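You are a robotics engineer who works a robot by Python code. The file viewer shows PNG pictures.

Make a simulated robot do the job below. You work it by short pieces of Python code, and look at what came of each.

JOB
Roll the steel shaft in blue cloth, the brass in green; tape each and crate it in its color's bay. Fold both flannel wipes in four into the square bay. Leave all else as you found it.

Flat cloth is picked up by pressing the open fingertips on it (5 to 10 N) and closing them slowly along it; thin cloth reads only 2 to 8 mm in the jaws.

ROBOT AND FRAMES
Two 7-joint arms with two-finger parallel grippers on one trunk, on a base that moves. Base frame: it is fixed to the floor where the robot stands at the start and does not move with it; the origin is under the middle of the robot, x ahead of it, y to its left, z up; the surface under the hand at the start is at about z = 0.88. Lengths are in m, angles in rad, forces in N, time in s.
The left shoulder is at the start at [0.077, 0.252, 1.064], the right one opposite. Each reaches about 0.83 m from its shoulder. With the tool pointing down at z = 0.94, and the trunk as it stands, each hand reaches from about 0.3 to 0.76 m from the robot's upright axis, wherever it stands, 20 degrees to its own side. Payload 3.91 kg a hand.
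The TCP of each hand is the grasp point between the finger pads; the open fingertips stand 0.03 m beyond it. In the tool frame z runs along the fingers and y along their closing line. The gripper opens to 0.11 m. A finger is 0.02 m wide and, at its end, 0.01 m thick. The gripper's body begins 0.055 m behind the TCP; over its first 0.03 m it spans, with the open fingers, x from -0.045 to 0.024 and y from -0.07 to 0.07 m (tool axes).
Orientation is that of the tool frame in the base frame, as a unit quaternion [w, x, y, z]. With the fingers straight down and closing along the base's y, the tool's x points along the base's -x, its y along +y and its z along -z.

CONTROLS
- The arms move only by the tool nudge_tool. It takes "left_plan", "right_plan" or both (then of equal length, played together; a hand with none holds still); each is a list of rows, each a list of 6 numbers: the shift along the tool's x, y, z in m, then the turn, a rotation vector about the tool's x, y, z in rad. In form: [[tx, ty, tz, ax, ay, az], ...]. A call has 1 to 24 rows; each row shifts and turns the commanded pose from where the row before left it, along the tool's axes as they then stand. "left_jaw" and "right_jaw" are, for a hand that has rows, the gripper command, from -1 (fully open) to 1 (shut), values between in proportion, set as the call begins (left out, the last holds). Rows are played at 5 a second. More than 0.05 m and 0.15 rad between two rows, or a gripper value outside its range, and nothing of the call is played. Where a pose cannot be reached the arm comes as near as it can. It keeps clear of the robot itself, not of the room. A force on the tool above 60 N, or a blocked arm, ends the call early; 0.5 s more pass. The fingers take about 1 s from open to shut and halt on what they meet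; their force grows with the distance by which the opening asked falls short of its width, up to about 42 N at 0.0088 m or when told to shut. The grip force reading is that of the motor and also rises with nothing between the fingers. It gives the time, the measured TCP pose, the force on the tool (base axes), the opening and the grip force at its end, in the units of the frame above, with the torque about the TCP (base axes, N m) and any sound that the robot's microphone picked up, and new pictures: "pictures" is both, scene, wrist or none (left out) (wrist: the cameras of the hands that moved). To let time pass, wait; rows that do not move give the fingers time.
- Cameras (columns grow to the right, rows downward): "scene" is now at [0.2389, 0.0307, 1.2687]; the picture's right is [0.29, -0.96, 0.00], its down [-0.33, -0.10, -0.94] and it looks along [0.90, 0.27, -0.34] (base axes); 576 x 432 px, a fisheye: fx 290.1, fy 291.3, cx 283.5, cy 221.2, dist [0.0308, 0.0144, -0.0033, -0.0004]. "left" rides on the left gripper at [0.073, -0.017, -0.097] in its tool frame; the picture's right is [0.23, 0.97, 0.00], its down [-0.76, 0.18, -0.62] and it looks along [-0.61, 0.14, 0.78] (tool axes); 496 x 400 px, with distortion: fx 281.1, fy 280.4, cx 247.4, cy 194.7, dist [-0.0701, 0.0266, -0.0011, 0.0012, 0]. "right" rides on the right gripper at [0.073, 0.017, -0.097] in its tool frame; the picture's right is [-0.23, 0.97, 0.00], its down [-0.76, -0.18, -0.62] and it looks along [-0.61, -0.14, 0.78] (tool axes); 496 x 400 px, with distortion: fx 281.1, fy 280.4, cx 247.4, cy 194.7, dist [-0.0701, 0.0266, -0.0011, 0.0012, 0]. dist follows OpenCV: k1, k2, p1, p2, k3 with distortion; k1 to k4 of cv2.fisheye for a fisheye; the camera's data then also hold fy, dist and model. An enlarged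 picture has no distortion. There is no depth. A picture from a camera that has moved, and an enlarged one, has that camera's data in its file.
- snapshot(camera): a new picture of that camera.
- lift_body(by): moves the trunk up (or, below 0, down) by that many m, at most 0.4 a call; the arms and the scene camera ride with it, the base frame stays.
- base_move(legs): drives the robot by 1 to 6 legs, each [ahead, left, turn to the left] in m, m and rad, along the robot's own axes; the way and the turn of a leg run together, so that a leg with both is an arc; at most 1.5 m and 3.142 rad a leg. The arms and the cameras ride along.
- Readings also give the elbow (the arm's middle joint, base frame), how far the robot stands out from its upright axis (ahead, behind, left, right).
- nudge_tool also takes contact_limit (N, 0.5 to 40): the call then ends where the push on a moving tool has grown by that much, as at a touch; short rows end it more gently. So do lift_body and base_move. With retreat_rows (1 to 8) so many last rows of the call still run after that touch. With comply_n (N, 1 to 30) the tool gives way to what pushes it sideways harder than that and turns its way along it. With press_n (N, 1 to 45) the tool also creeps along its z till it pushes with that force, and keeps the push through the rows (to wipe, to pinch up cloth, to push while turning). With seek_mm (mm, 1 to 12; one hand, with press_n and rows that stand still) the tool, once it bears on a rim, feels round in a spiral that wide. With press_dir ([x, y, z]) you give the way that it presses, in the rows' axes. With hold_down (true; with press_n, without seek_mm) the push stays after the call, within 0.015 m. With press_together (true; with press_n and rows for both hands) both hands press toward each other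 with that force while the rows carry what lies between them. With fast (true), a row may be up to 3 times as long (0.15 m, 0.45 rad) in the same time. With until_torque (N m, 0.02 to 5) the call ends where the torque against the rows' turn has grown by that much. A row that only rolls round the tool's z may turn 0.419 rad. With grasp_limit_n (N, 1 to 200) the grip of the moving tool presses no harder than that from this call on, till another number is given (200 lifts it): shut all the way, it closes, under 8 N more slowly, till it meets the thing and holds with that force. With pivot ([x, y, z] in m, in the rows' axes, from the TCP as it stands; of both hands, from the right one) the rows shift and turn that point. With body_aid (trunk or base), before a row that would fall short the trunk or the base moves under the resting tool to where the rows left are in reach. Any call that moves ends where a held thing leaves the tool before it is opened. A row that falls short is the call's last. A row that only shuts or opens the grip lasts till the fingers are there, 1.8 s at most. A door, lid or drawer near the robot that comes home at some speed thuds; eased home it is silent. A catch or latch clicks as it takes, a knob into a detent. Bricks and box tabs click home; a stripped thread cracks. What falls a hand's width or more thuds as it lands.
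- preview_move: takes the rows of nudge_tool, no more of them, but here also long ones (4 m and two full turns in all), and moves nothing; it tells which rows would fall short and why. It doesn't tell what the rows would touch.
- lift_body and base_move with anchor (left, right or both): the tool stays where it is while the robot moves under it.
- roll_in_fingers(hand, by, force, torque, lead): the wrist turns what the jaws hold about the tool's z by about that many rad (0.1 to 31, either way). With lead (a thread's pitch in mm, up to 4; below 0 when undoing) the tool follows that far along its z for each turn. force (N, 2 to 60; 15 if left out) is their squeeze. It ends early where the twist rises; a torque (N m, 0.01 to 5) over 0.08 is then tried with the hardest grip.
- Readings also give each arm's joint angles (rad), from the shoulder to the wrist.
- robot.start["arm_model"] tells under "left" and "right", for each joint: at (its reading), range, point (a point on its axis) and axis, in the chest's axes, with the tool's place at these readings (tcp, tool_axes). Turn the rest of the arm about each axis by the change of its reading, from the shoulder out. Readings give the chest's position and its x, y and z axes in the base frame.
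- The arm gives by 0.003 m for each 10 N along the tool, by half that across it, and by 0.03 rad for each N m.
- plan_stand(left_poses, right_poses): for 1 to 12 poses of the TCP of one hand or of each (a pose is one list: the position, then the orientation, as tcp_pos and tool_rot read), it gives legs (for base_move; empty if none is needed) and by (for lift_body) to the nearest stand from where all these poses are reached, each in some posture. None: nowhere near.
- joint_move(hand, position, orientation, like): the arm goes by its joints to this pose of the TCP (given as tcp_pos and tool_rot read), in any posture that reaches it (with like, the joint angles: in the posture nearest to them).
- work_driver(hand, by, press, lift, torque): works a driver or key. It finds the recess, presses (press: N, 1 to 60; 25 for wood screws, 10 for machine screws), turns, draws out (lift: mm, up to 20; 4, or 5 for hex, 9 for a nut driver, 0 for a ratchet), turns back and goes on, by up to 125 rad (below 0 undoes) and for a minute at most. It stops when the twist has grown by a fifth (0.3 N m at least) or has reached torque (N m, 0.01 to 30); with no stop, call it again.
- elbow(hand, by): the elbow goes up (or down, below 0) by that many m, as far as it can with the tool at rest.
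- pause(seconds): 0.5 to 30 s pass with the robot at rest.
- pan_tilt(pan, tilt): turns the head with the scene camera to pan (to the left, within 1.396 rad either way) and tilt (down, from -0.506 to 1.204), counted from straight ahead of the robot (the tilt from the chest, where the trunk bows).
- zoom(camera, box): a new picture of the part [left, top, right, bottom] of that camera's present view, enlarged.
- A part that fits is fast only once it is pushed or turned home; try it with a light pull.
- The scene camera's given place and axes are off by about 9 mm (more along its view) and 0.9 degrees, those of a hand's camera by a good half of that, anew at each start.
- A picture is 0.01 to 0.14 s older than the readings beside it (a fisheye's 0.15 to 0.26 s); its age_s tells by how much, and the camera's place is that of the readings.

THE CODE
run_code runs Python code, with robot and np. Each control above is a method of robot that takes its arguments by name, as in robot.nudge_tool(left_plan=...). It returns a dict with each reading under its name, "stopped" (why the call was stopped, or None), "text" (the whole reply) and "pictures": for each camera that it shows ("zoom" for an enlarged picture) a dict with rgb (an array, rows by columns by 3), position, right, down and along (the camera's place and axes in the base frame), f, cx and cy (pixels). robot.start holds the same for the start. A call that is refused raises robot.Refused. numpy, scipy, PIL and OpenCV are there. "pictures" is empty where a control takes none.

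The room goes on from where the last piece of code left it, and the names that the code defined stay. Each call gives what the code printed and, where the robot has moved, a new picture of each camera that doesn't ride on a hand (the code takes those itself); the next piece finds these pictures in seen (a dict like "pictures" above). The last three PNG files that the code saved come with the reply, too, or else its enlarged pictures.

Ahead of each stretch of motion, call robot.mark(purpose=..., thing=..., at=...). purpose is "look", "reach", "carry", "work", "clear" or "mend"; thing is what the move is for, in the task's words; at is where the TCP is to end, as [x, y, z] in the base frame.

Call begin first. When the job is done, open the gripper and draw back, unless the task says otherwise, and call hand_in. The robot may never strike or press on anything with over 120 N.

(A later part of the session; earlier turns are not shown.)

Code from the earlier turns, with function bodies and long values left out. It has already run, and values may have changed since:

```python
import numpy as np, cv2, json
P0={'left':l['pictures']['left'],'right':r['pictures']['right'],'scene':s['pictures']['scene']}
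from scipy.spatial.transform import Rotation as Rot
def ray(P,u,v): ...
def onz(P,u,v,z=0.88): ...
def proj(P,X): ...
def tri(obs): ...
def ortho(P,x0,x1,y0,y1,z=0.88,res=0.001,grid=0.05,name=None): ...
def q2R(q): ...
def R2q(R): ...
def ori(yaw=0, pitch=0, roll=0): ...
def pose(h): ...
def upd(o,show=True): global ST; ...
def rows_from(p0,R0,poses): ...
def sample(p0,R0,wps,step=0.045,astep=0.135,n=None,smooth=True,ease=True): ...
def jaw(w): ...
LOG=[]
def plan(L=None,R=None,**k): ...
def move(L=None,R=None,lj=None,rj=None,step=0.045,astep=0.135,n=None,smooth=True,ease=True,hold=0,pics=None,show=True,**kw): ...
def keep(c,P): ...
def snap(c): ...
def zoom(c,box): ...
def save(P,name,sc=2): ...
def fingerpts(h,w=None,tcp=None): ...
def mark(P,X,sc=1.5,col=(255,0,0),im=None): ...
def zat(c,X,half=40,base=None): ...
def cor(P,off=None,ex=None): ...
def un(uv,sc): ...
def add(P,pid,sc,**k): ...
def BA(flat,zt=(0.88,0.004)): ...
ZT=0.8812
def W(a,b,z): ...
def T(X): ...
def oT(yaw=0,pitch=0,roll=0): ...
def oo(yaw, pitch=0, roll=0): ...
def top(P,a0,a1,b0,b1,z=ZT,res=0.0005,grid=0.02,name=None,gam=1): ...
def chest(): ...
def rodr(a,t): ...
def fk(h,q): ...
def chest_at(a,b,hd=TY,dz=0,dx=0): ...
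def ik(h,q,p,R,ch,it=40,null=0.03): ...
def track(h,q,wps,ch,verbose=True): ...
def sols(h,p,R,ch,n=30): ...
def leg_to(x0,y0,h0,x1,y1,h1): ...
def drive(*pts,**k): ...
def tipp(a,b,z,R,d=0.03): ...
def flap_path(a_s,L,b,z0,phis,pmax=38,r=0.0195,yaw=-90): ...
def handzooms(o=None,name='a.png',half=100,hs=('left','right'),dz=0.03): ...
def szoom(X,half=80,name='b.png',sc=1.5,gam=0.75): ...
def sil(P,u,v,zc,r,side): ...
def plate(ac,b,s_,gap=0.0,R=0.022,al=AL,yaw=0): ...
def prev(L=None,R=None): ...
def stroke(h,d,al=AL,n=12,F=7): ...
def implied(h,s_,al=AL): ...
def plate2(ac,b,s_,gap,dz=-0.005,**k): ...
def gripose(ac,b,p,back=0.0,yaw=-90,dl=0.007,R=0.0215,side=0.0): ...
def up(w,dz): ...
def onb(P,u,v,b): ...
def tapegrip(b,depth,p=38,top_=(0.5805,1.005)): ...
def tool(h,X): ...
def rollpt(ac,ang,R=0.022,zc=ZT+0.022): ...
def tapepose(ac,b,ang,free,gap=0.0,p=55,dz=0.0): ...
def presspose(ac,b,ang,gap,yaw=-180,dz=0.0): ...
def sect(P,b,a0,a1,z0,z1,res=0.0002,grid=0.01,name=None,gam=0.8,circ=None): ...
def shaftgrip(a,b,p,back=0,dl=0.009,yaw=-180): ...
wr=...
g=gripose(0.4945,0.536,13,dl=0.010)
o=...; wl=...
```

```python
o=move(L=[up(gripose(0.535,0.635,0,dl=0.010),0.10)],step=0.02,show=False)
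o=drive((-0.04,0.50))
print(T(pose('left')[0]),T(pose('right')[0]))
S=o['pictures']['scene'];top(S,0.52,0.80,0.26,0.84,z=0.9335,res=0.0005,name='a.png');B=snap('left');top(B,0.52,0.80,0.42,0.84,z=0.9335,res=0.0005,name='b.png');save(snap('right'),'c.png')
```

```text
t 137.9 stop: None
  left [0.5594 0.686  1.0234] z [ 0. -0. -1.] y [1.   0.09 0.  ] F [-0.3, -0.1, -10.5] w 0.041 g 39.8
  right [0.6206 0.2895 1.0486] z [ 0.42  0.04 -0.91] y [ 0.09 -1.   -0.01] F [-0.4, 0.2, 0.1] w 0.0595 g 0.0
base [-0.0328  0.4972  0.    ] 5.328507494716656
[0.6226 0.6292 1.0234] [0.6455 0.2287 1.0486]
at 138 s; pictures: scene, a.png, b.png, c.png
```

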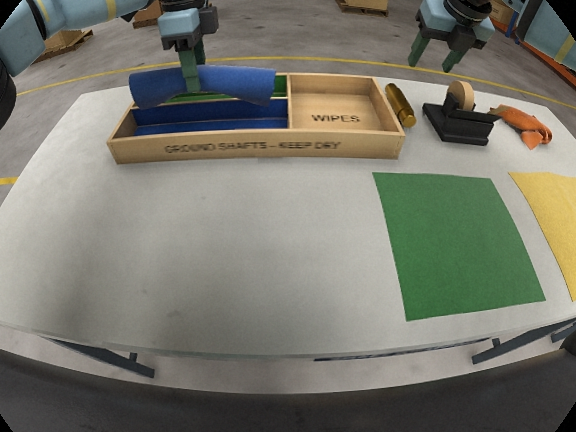

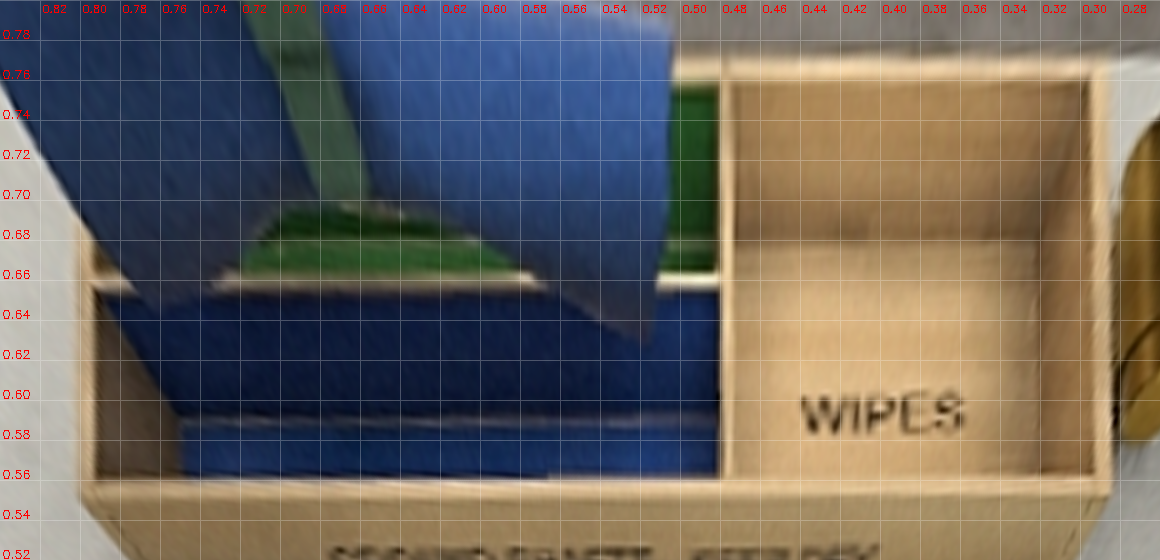

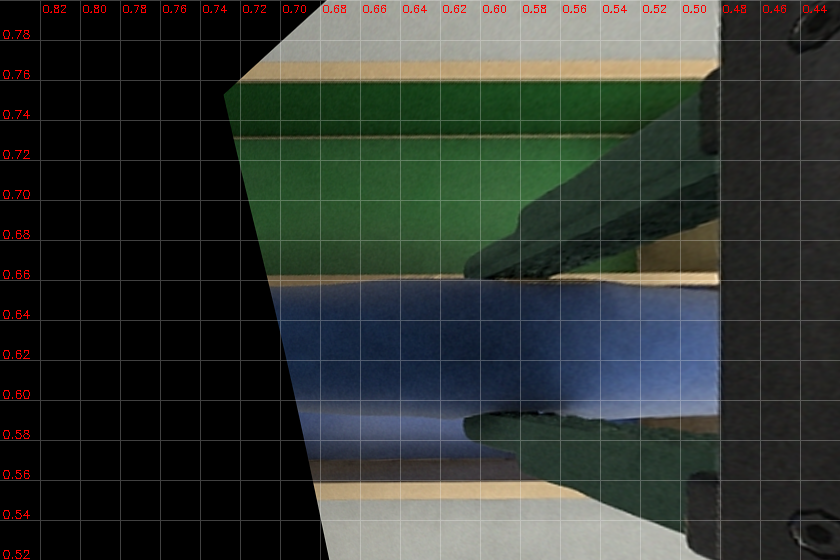

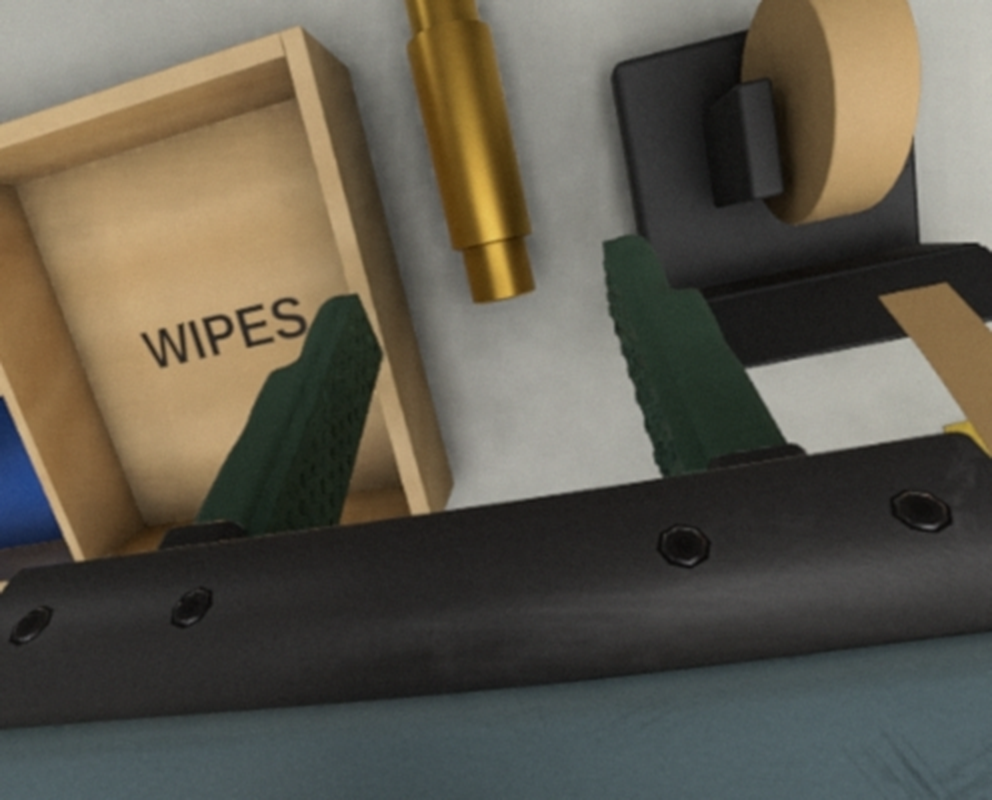

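```python
def bay(a,b,dz,p=0): return up(gripose(a,b,p,dl=0.010),dz)
robot.mark(purpose='carry',thing='taped blue roll',at=list(bay(0.604,0.637,0.008)[0]))
o=move(L=[bay(0.621,0.637,0.055),bay(0.614,0.637,0.034),bay(0.606,0.637,0.019)],step=0.018,show=False)
o=move(L=[bay(0.604,0.637,0.002)],step=0.004,ease=False,contact_limit=10,pics='wrist');print(T(pose('left')[0]))
save(o['pictures']['left'],'a.png');Z=szoom(W(0.60,0.635,0.93),85)
```

```text
t 141.8 stop: stopped in row 5 (left hand): the force on the tool changed by as much as was asked; the commanded pose now lies on the row's line, as far along as the tool got
  left [0.541  0.6921 0.9356] z [ 0. -0. -1.] y [1.  0.1 0. ] F [0.7, 0.4, -6.5] w 0.0408 g 39.4
  right [0.6209 0.2894 1.0484] z [ 0.42  0.04 -0.91] y [ 0.09 -1.   -0.01] F [-0.2, 0.0, 0.1] w 0.0595 g 0.0
  > left joints allow a turn about the tool's z of: [2.094, -4.014]
  > stopped in row 5 (left hand): the force on the tool changed by as much as was asked; the commanded pose now lies on the row's line, as far along as the tool got
[0.6048 0.6371 0.9356]
at 142 s; pictures: scene, a.png, b.png
```

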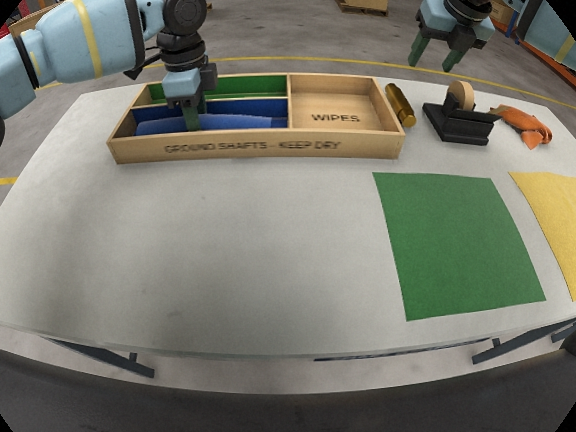

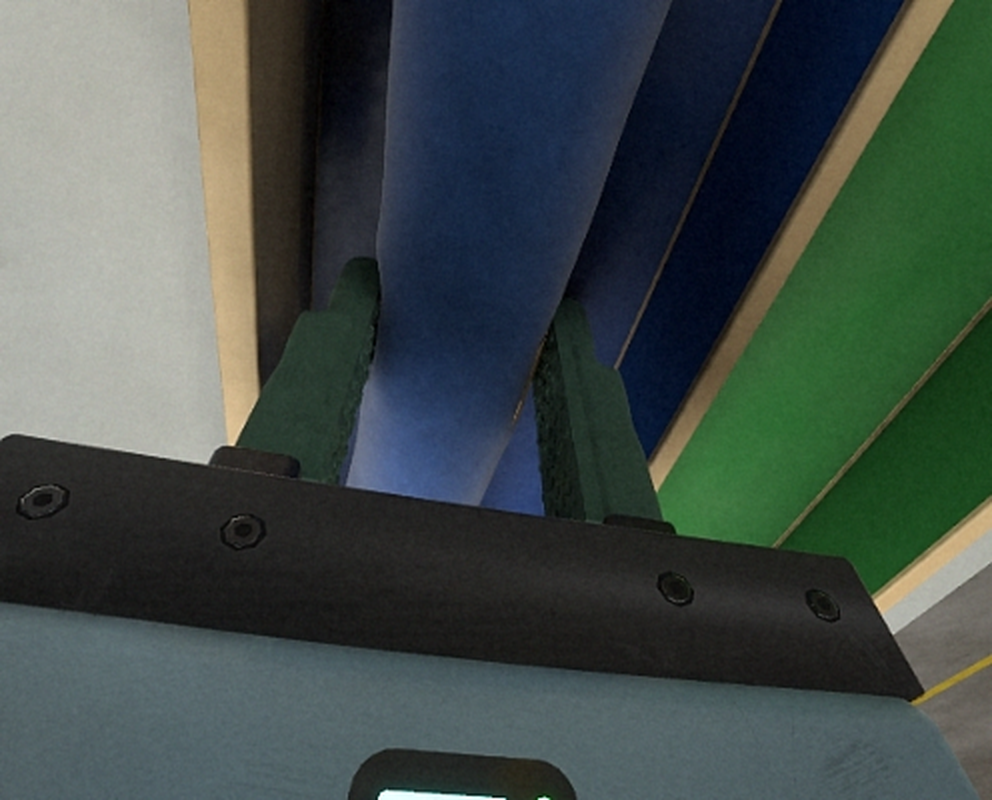

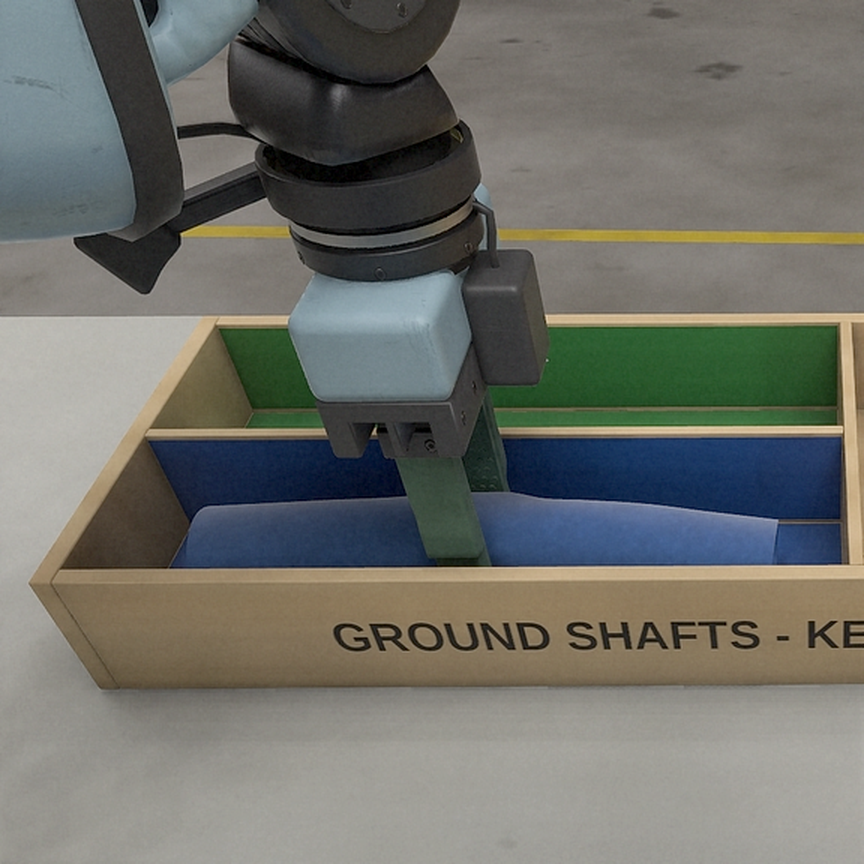

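```python
B=snap('right');im1=top(B,0.60,0.84,0.14,0.32,z=ZT+0.019,res=0.0003)
robot.mark(purpose='clear',thing='taped blue roll',at=list(W(0.58,0.64,1.03)))
pl,Rl=pose('left')
o=upd(robot.nudge_tool(left_plan=[[0,0,0.001,0,0,0],[0]*6],left_jaw=jaw(0.053)),False)
wl=[(pl+[0,0,0.04],Rl),(W(0.60,0.645,1.03),Rl)]
wr=[shaftgrip(0.722,0.231,22,0.09),shaftgrip(0.722,0.231,22,0.055)]
prev(L=wl,R=wr+[shaftgrip(0.722,0.231,22)])
o=move(L=wl,R=wr,step=0.03,pics='wrist')
im2=top(o['pictures']['right'],0.60,0.84,0.14,0.32,z=ZT+0.019,res=0.0003);save(np.hstack([im1,im2]),'a.png',1)
save(o['pictures']['left'],'b.png');Z=szoom(W(0.60,0.635,0.93),85,name='c.png')
```

```text
every row is in reach
t 144.4 stop: None
  left [0.535  0.6996 1.0299] z [ 0.   -0.01 -1.  ] y [1.  0.1 0. ] F [-0.1, 0.2, 0.1] w 0.0528 g 0.0
  right [0.6682 0.2968 0.9711] z [ 0.38  0.04 -0.93] y [ 0.09 -1.   -0.  ] F [-0.3, 0.0, 0.2] w 0.0595 g 0.0
  > left joints allow a turn about the tool's z of: [2.094, -4.014]
  > right joints allow a turn about the tool's z of: [2.443, -3.491]
at 144 s; pictures: scene, a.png, b.png, c.png
```

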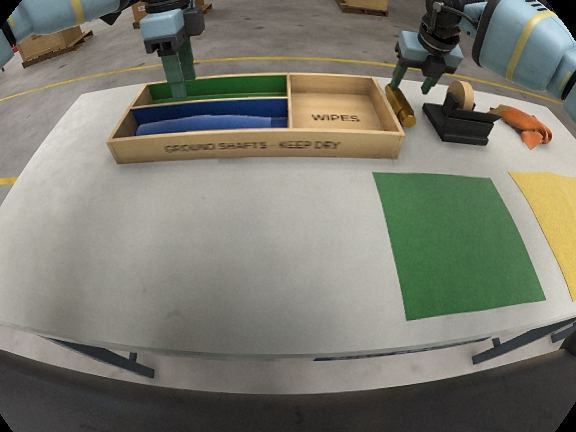

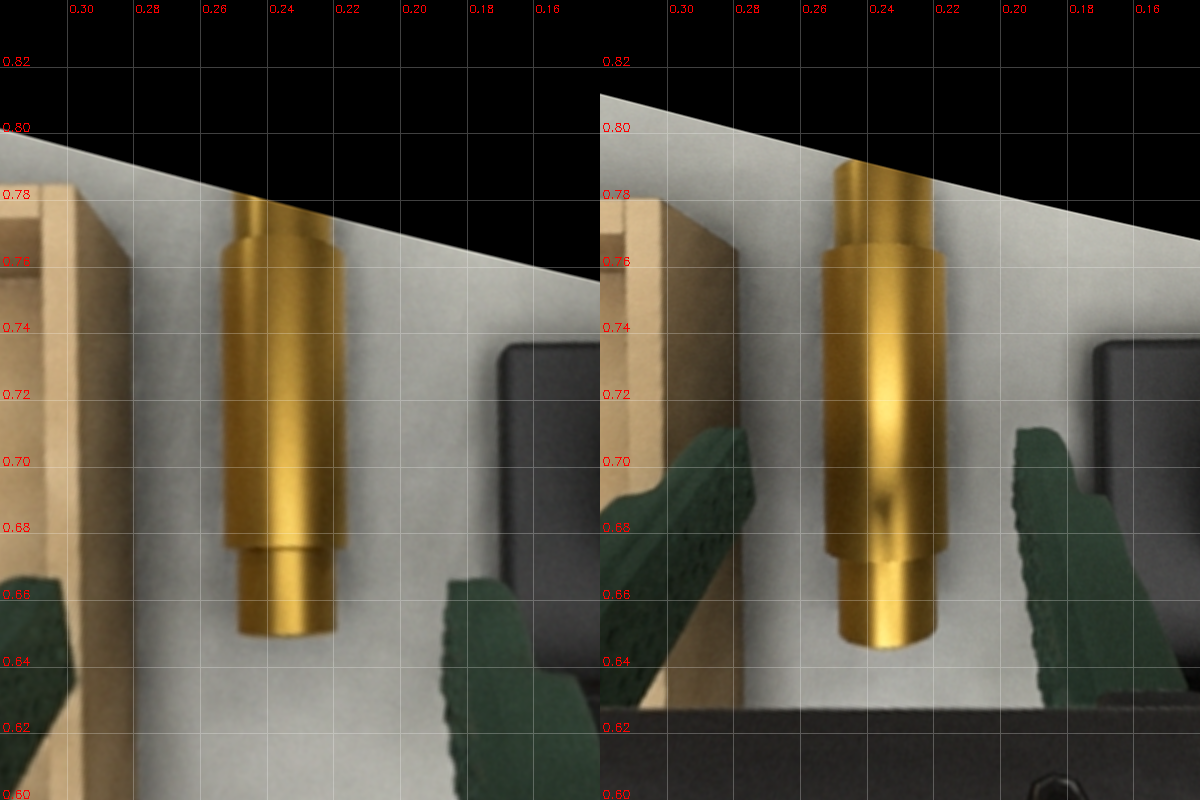

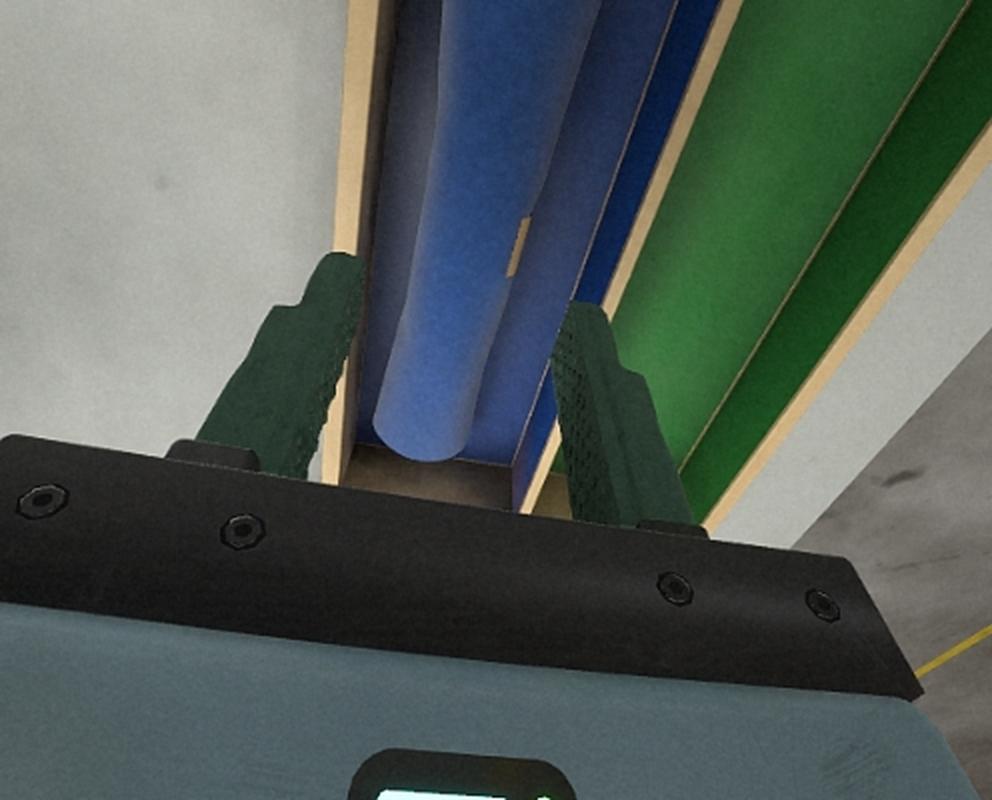

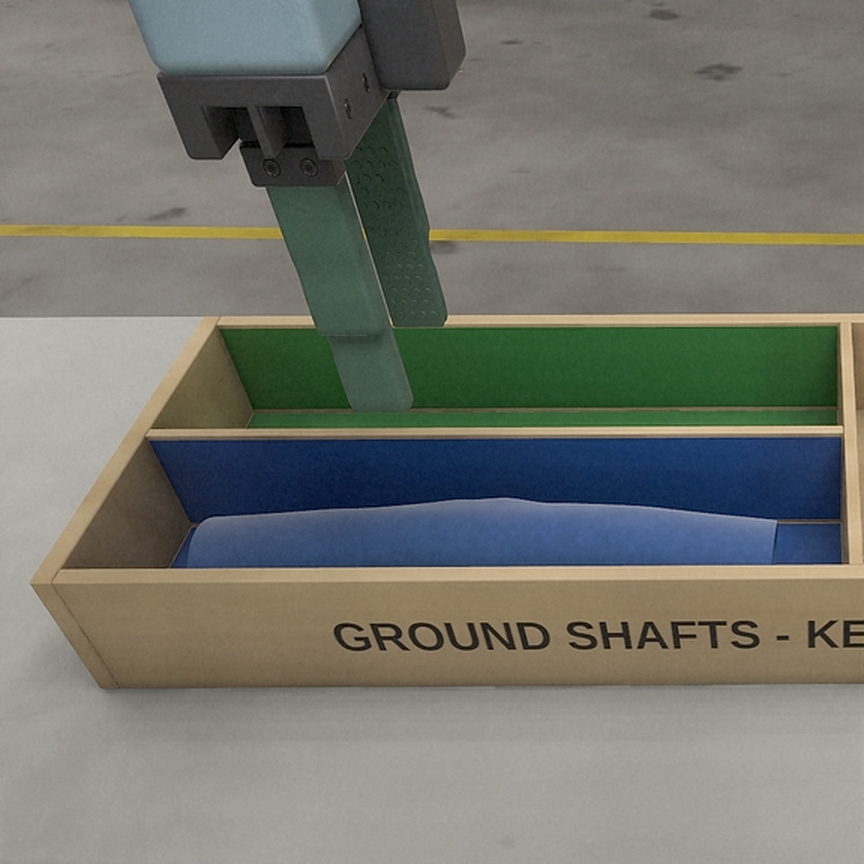

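```python
g=shaftgrip(0.720,0.2345,22,dl=0.011)
robot.mark(purpose='reach',thing='brass shaft',at=list(g[0]))
o=move(R=[shaftgrip(0.720,0.2345,22,0.035),g],step=0.014,rj=jaw(0.055),contact_limit=6,pics='wrist');print(T(pose('right')[0]))
top(o['pictures']['right'],0.60,0.84,0.14,0.32,z=ZT+0.019,res=0.0003,name='a.png')
if not o['stopped']:
    o=upd(robot.nudge_tool(right_plan=[[0]*6],right_jaw=1,pictures='wrist'));save(o['pictures']['right'],'b.png')
```

```text
t 147.2 stop: None
  left [0.5352 0.6996 1.0296] z [ 0.   -0.01 -1.  ] y [1.  0.1 0. ] F [-0.3, 0.1, 0.2] w 0.0528 g 0.1
  right [0.6868 0.3015 0.9173] z [ 0.37  0.03 -0.93] y [ 0.09 -1.    0.  ] F [-0.4, 0.2, 0.0] w 0.0546 g 0.0
  > right joints allow a turn about the tool's z of: [2.443, -3.316]
[0.7125 0.2343 0.9173]
t 147.8 stop: None
  left [0.5351 0.7    1.0296] z [ 0.   -0.01 -1.  ] y [1.  0.1 0. ] F [0.0, 0.3, 0.1] w 0.0528 g 0.0
  right [0.6868 0.3024 0.9176] z [ 0.37  0.03 -0.93] y [ 0.1 -1.   0. ] F [-0.2, 2.2, -0.1] w 0.0382 g 41.6
  > right joints allow a turn about the tool's z of: [2.443, -3.316]
at 148 s; pictures: scene, a.png, b.png
```

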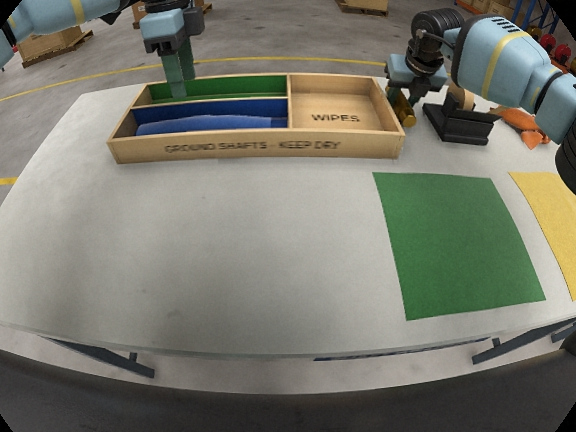

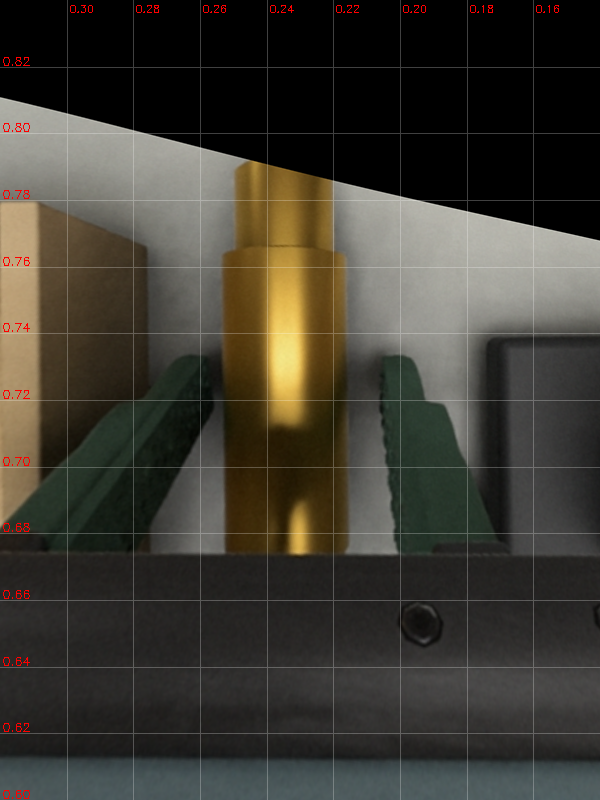

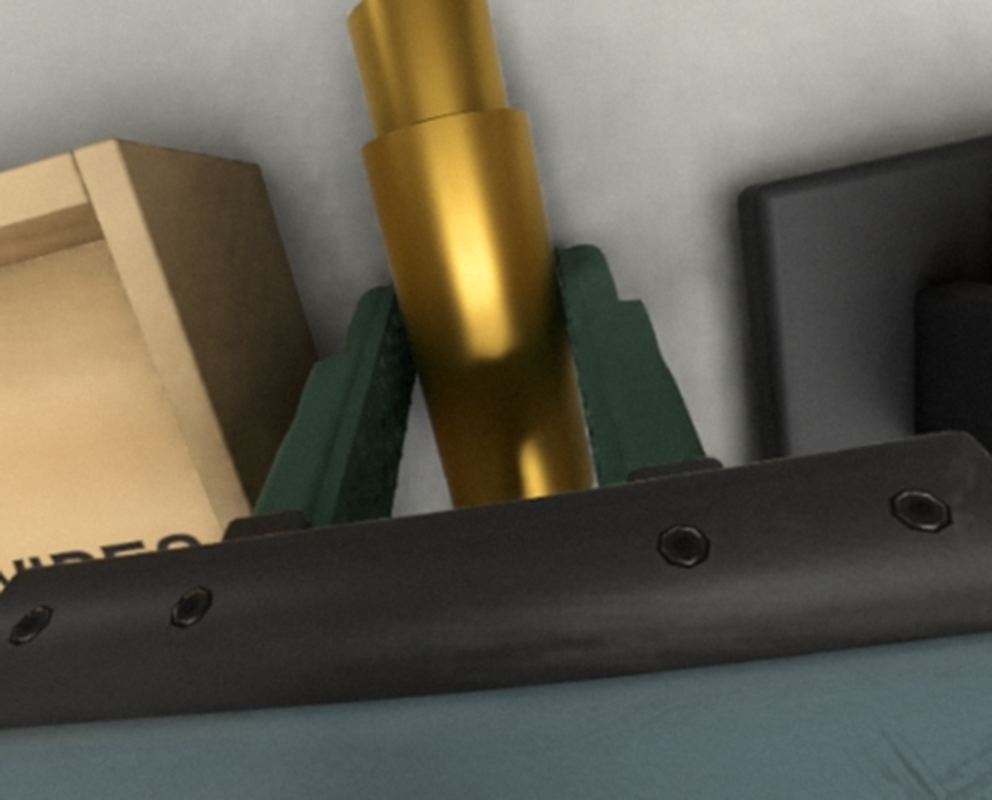

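```python
def held(a,b,z,turn):
    Q=Rot.from_euler('z',turn,degrees=True)*oo(-180,22);return (W(a,b,z)-0.019*Q.apply([0,0,1]),Q)
wr=[held(0.716,0.236,0.955,0),held(0.67,0.27,1.0,12),held(0.56,0.40,1.0,55),held(0.474,0.53,0.975,90)]
wl=[(W(0.52,0.70,1.03),oo(-90)),(W(0.40,0.74,1.0),oo(-90))]
if prev(L=wl,R=wr):
    robot.mark(purpose='carry',thing='brass shaft',at=list(held(0.381,0.217,0.902,90)[0]))
    o=move(L=wl,R=wr,lj=jaw(0.03),step=0.04);print(o['right_moment'])
    o=drive((-0.126,0.183))
    S=o['pictures']['scene'];Z=zoom('scene',[150,120,400,290]);top(Z,0.22,0.56,0.04,0.40,res=0.0004,name='a.png',grid=0.01);save(Z,'b.png',1.5)
    print(T(pose('left')[0]),T(pose('right')[0]))
```

```text
every row is in reach
t 151.2 stop: None
  left [0.328  0.7758 1.0002] z [-0.   -0.01 -1.  ] y [ 1.    0.09 -0.  ] F [-0.3, 0.1, 0.2] w 0.0298 g 0.0
  right [0.4216 0.5644 0.9911] z [-0.04  0.37 -0.93] y [ 1.   0.1 -0. ] F [-0.2, 0.4, -11.3] w 0.0382 g 42.3
  > left joints allow a turn about the tool's z of: [2.618, -3.491]
  > right joints allow a turn about the tool's z of: [3.84, -2.618]
[-0.14, -0.04, -0.02]
t 154.7 stop: None
  left [0.2661 0.4545 1.    ] z [-0.   -0.01 -1.  ] y [ 1.    0.09 -0.  ] F [-0.1, 0.1, 0.2] w 0.0298 g 0.1
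  right [0.3607 0.2441 0.9911] z [-0.04  0.37 -0.93] y [ 0.99  0.1  -0.  ] F [0.3, -0.2, -11.6] w 0.0382 g 41.3
base [-0.1295  0.1863  0.    ] 5.844169510334397
[0.3084 0.4269 1.    ] [0.3824 0.2084 0.9911]
at 155 s; pictures: scene, a.png, b.png
```

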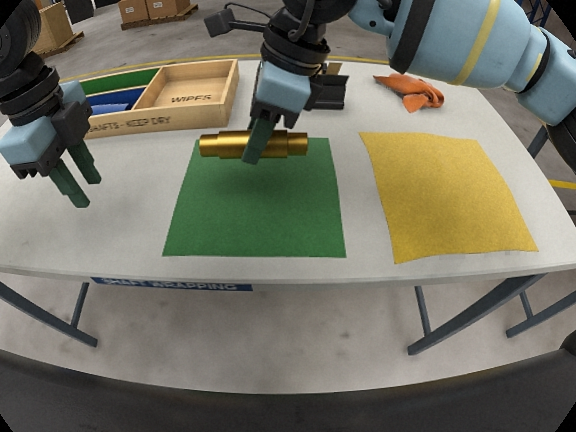

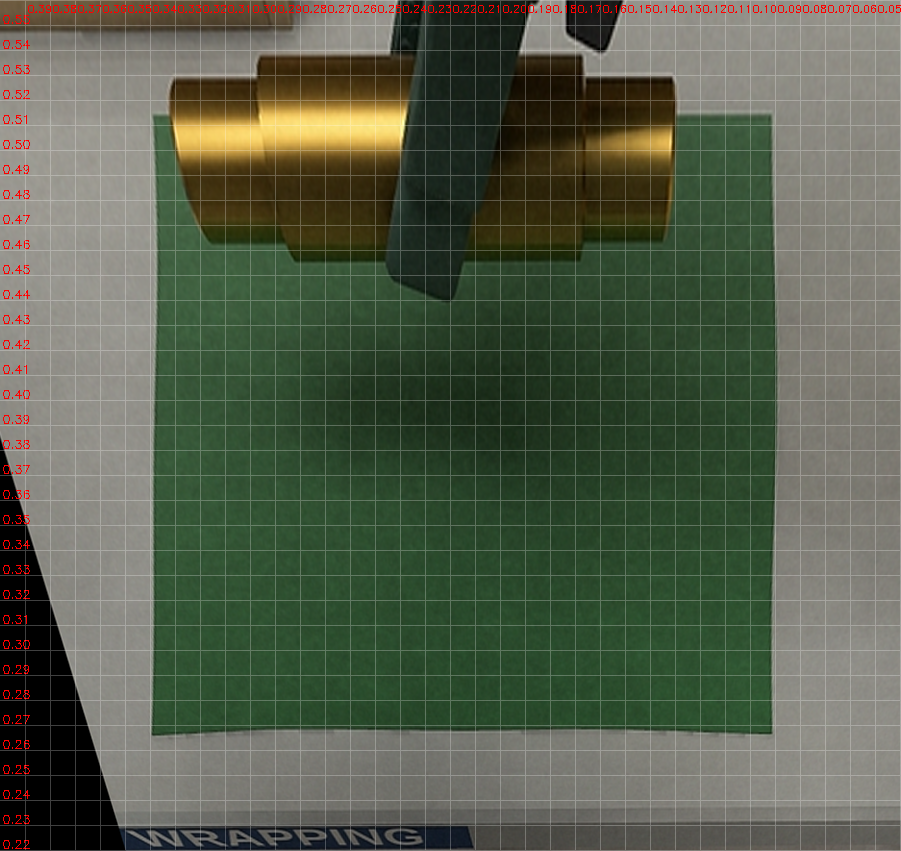

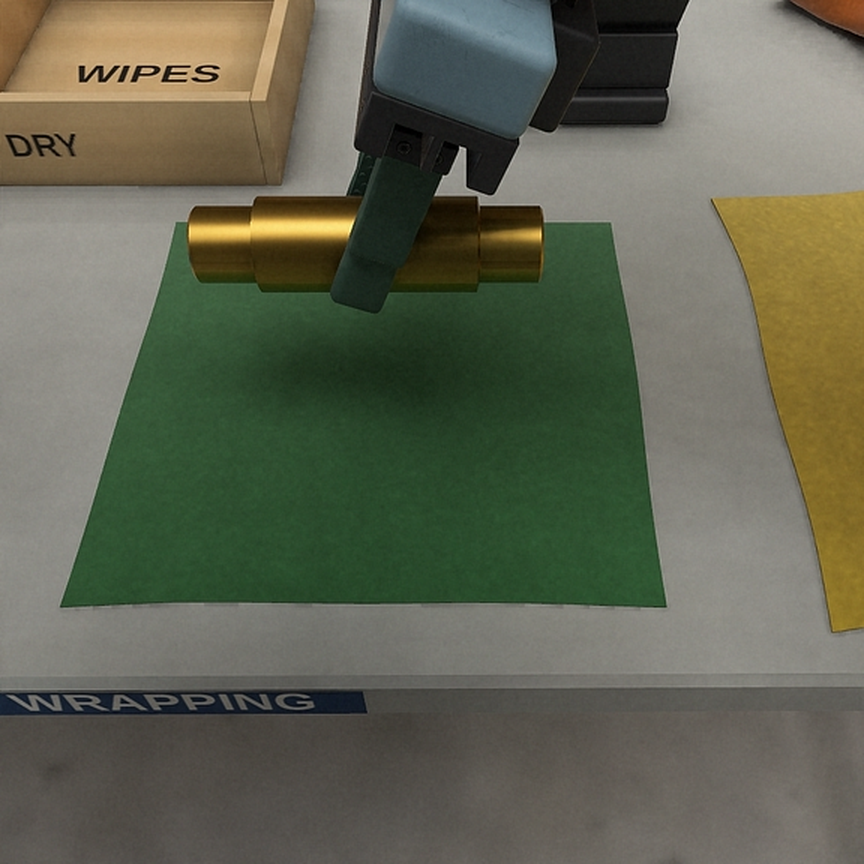

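```python
BC=0.215
robot.mark(purpose='carry',thing='brass shaft',at=list(held(0.382,BC,0.902,90)[0]))
o=move(R=[held(0.382,BC,0.912,90)],step=0.025,show=False)
o=move(R=[held(0.382,BC,0.897,90)],step=0.004,ease=False,contact_limit=9);print(T(pose('right')[0]+pose('right')[1].apply([0,0,0.019])))
Z=szoom(W(0.38,BC,0.9),80);top(Z,0.26,0.46,0.08,0.36,z=ZT+0.02,res=0.0003,name='a.png',grid=0.01)
```

```text
t 157.8 stop: stopped in row 4 (right hand): the force on the tool changed by as much as was asked; the commanded pose now lies on the row's line, as far along as the tool got
  left [0.2657 0.4541 1.0003] z [-0.   -0.01 -1.  ] y [ 1.    0.09 -0.  ] F [0.0, 0.2, 0.3] w 0.0298 g 0.0
  right [0.3601 0.2435 0.9208] z [-0.04  0.37 -0.93] y [ 1.    0.09 -0.  ] F [-0.4, -0.3, -9.4] w 0.0382 g 42.4
  > right joints allow a turn about the tool's z of: [4.014, -2.618]
  > stopped in row 4 (right hand): the force on the tool changed by as much as was asked; the commanded pose now lies on the row's line, as far along as the tool got
[0.3818 0.2149 0.9032]
at 158 s; pictures: scene, b.png, a.png
```

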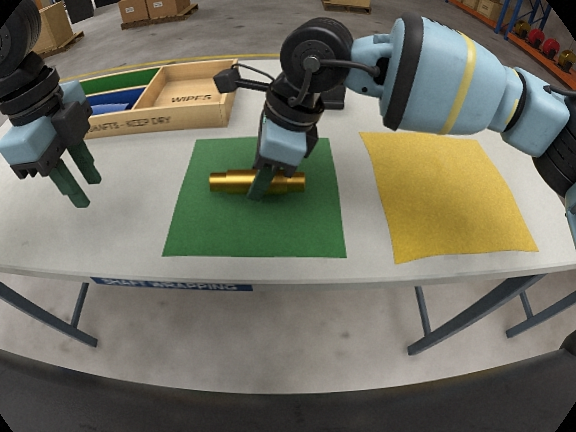

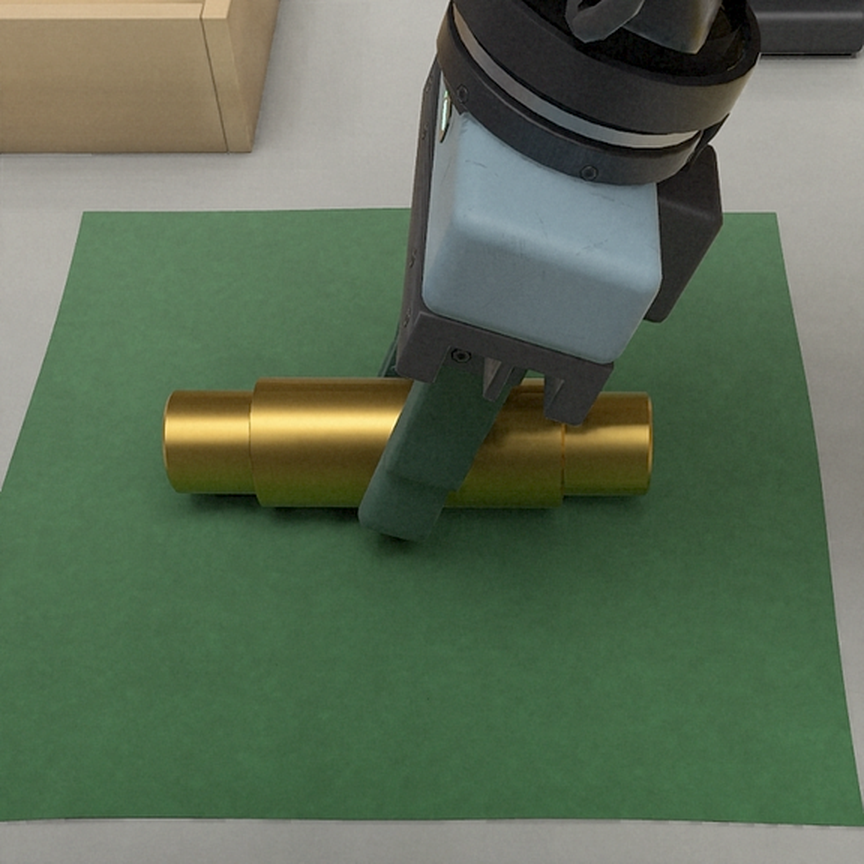

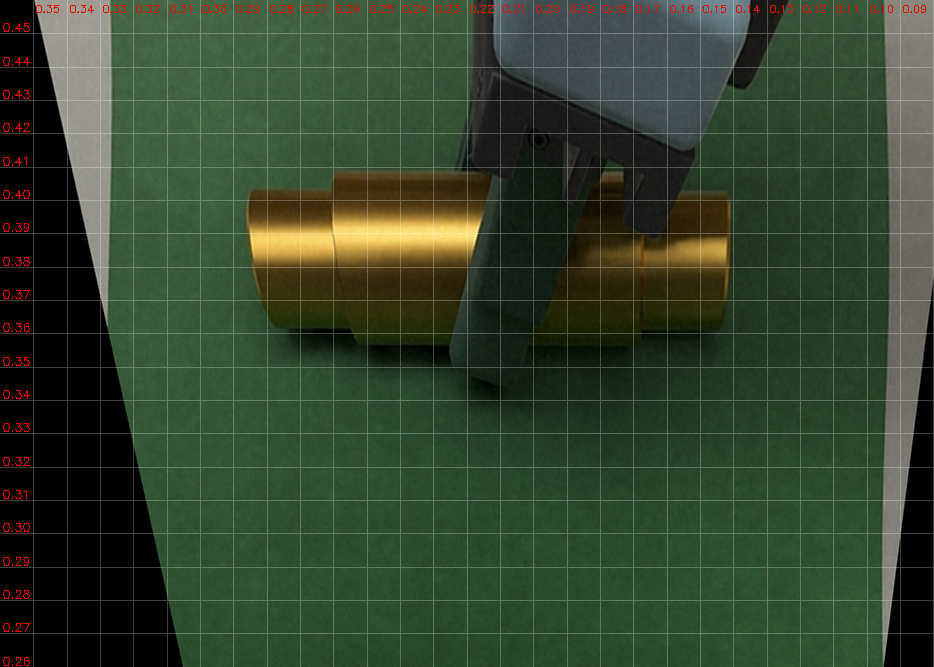

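```python
BL,BR=BC+0.0855,BC-0.0855
robot.mark(purpose='clear',thing='brass shaft',at=list(held(0.382,BC,0.95,90)[0]))
o=move(R=[held(0.382,BC,0.901,90)],n=1,hold=1,rj=jaw(0.05),show=False)
p,Q=held(0.382,BC,0.901,90)
o=move(R=[(p-0.048*Q.apply([0,0,1]),Q)],step=0.03,show=False)
robot.mark(purpose='reach',thing='green cloth',at=list(W(0.292,BR,0.92)))
wr=[(W(0.335,BR+0.03,0.968),oo(-90,0,10)),(W(0.294,BR,0.94),oo(-90)),(W(0.292,BR,0.92),oo(-90))]
wl=[(W(0.297,BL+0.04,0.965),oo(-90)),(W(0.292,BL+0.002,0.938),oo(-90)),(W(0.292,BL,0.921),oo(-90))]
o=move(L=wl,R=wr,rj=jaw(0.03),step=0.03,pics='wrist')
ims=[]
for h,b in(('left',BL),('right',BR)):
    Z=zat(h,W(0.29,b,ZT),80,o['pictures'][h]);ims.append(top(Z,0.24,0.34,b-0.05,b+0.06,z=ZT+0.001,res=0.0002,grid=0.01,gam=0.7));print(T(pose(h)[0]))
save(np.hstack(ims),'a.png',1);Z=zat('scene',W(0.38,BC,0.9),80);top(Z,0.26,0.46,0.08,0.36,z=ZT+0.02,res=0.0003,name='b.png',grid=0.01)
```

```text
t 162.5 stop: None
  left [0.2615 0.327  0.9208] z [-0. -0. -1.] y [ 1.   0.1 -0. ] F [-0.3, 0.0, 0.0] w 0.0298 g 0.0
  right [0.2792 0.1577 0.9215] z [ 0. -0. -1.] y [1.   0.09 0.  ] F [-0.3, 0.0, 0.1] w 0.0302 g 0.0
  > left joints allow a turn about the tool's z of: [2.793, -3.316]
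  > right joints allow a turn about the tool's z of: [3.316, -2.967]
[0.2916 0.3004 0.9208]
[0.293  0.1302 0.9215]
at 162 s; pictures: scene, a.png, b.png
```

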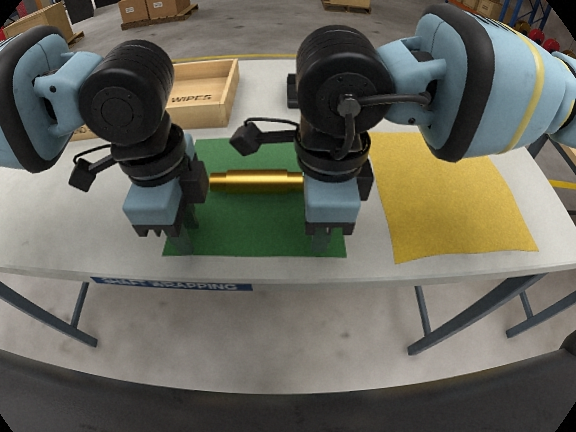

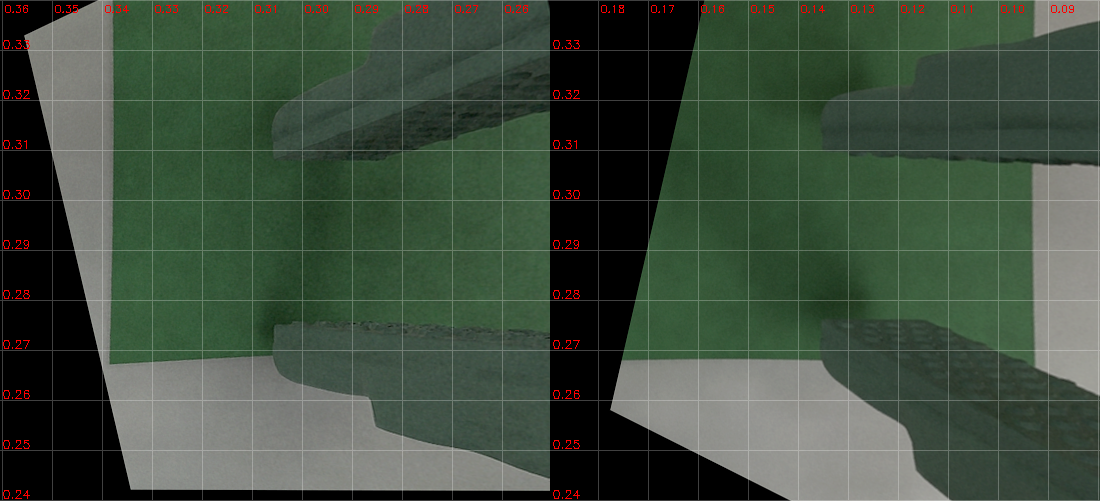

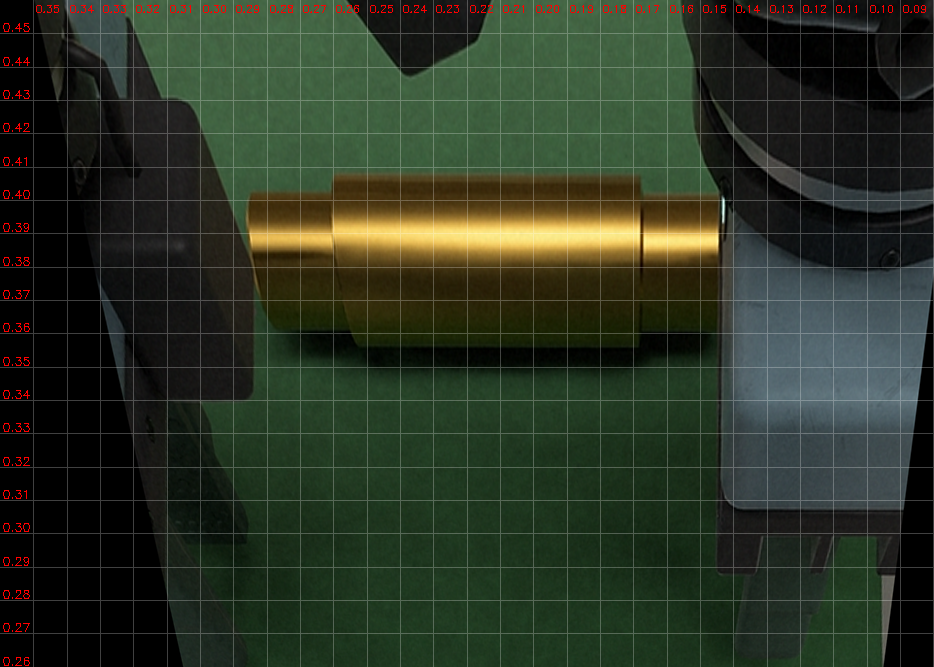

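```python
BR=0.128
robot.mark(purpose='work',thing='green cloth',at=list(W(0.303,BL,0.913)))
o=move(L=[(W(0.293,BL,0.916),oo(-90))],R=[(W(0.293,BR,0.916),oo(-90))],n=1,hold=4,press_n=7,show=False)
print(o['left_wrist_force'],o['right_wrist_force'])
if min(o['left_wrist_force'][2],o['right_wrist_force'][2])>4:
    rows=[[0,0.002,0,0,0,0]]*5+[[0]*6]*3
    o=upd(robot.nudge_tool(left_plan=rows,right_plan=rows,left_jaw=1,right_jaw=1,press_n=7,grasp_limit_n=7))
    print(T(pose('left')[0]),T(pose('right')[0]))
    if 0.0015<min(o['left_gripper_width'],o['right_gripper_width']) and max(o['left_gripper_width'],o['right_gripper_width'])<0.009:
        wl=flap_path(0.382,0.078,BL,0.8840,[20,45,70,100,130,165])+[tipp(0.404,BL,0.921,oo(-90,-38))]
        wr=flap_path(0.382,0.078,BR,0.8825,[20,45,70,100,130,165])+[tipp(0.404,BR,0.9195,oo(-90,-38))]
        if prev(L=wl,R=wr):
            robot.mark(purpose='work',thing='green cloth',at=list(wl[-1][0]))
            o=move(L=wl,R=wr,lj=1,rj=1,step=0.018,astep=0.08,grasp_limit_n=25,pics='wrist')
handzooms(None,half=130);Z=szoom(W(0.39,BC,0.91),90)
```

```text
[0.0, 1.1, 7.7] [0.2, -0.8, 6.5]
t 165.4 stop: None
  left [0.2729 0.3276 0.9134] z [ 0.01  0.   -1.  ] y [1.   0.1  0.01] F [-0.3, 0.4, 6.7] w 0.0022 g 8.6
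  right [0.2897 0.1564 0.9118] z [-0. -0. -1.] y [ 1.    0.09 -0.  ] F [-0.9, -0.5, 6.6] w 0.0059 g 20.7
  > left joints allow a turn about the tool's z of: [2.793, -3.316]
  > right joints allow a turn about the tool's z of: [3.316, -2.967]
[0.303  0.2999 0.9134] [0.3034 0.1279 0.9118]
every row is in reach
t 168.3 stop: None
  left [0.3915 0.3397 0.9417] z [-0.61 -0.06 -0.79] y [ 0.79  0.08 -0.61] F [-0.2, 0.5, 0.5] w 0.0019 g 25.7
  right [0.4079 0.1682 0.9397] z [-0.61 -0.06 -0.79] y [ 0.78  0.08 -0.62] F [-0.5, 0.1, -0.1] w 0.0053 g 24.2
  > left joints allow a turn about the tool's z of: [2.094, -4.014]
  > right joints allow a turn about the tool's z of: [4.014, -2.094]
at 168 s; pictures: scene, a.png, b.png
```

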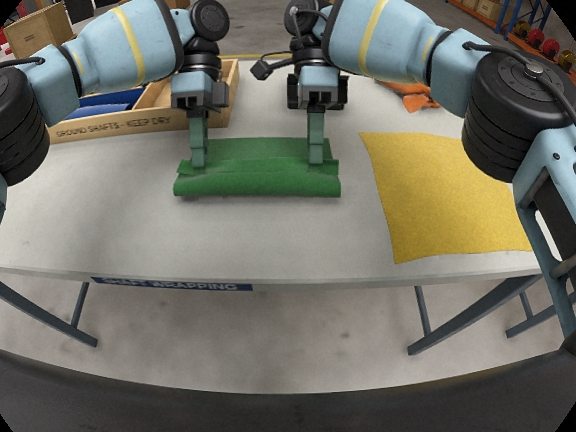

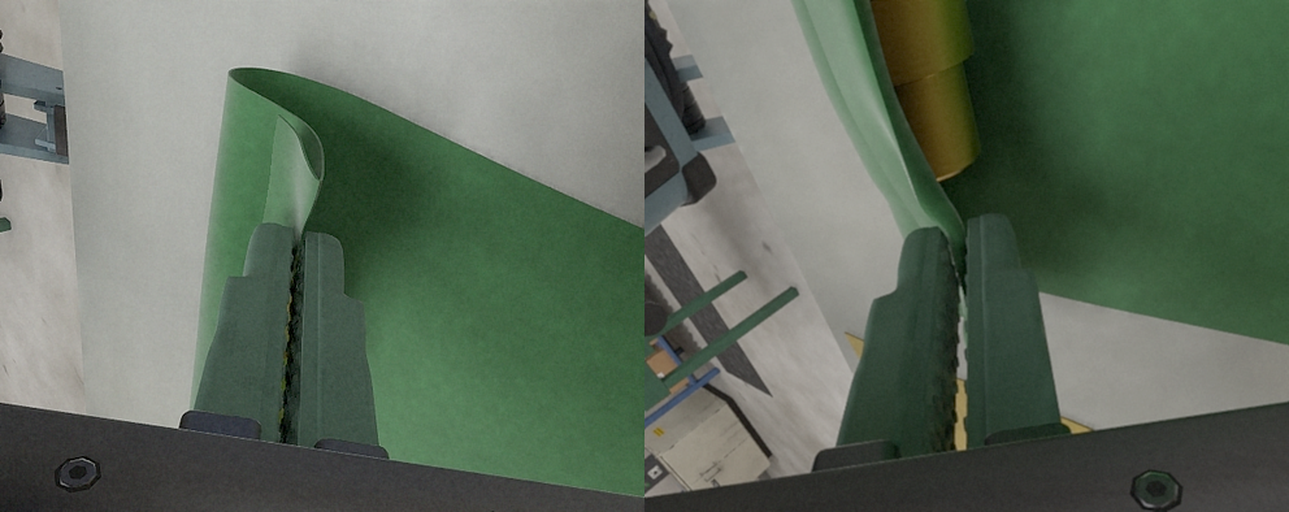

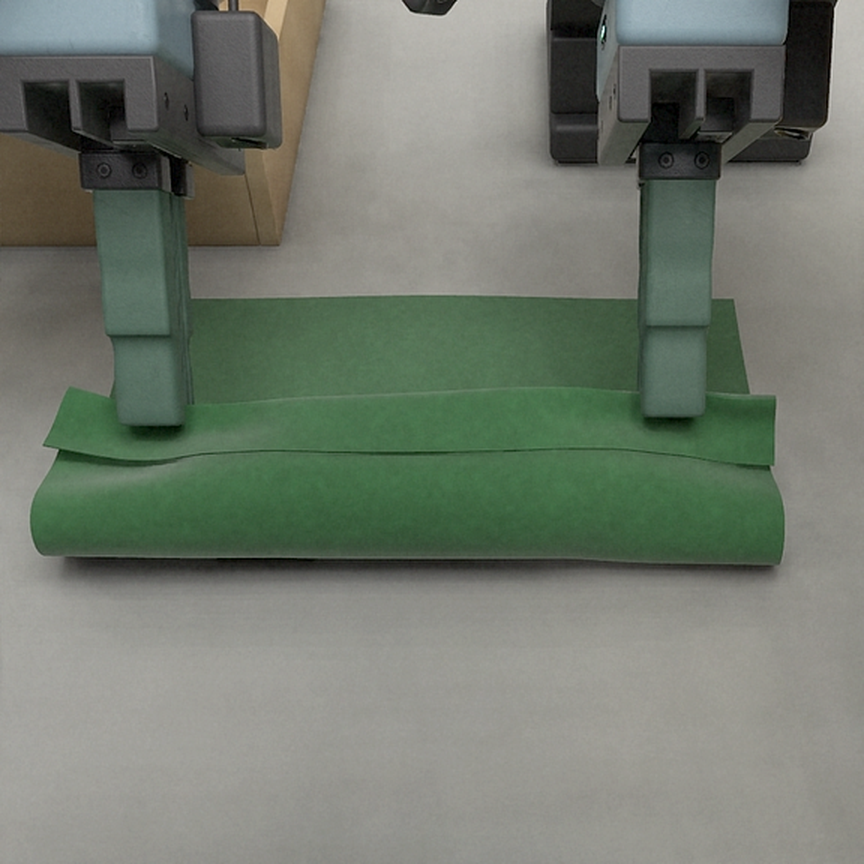

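```python
robot.mark(purpose='clear',thing='green cloth',at=list(W(0.44,BR,0.965)))
rows=[[0,0,0,0,0,0],[0,0.002,-0.006,0,0,0],[0,0.002,-0.012,0,0,0],[0,0,-0.010,0,0,0]]
o=upd(robot.nudge_tool(left_plan=rows,right_plan=rows,left_jaw=jaw(0.025),right_jaw=jaw(0.025),grasp_limit_n=200,pictures='wrist'),False)
handzooms(o,half=130,dz=0.06);Z=szoom(W(0.39,BC,0.91),90)
ZL,ZR=[P for P in LOG if P.get('zoom') and P['cam']=='left'][-1],[P for P in LOG if P.get('zoom') and P['cam']=='right'][-1]
```

```text
at 170 s; pictures: scene, a.png, b.png
```

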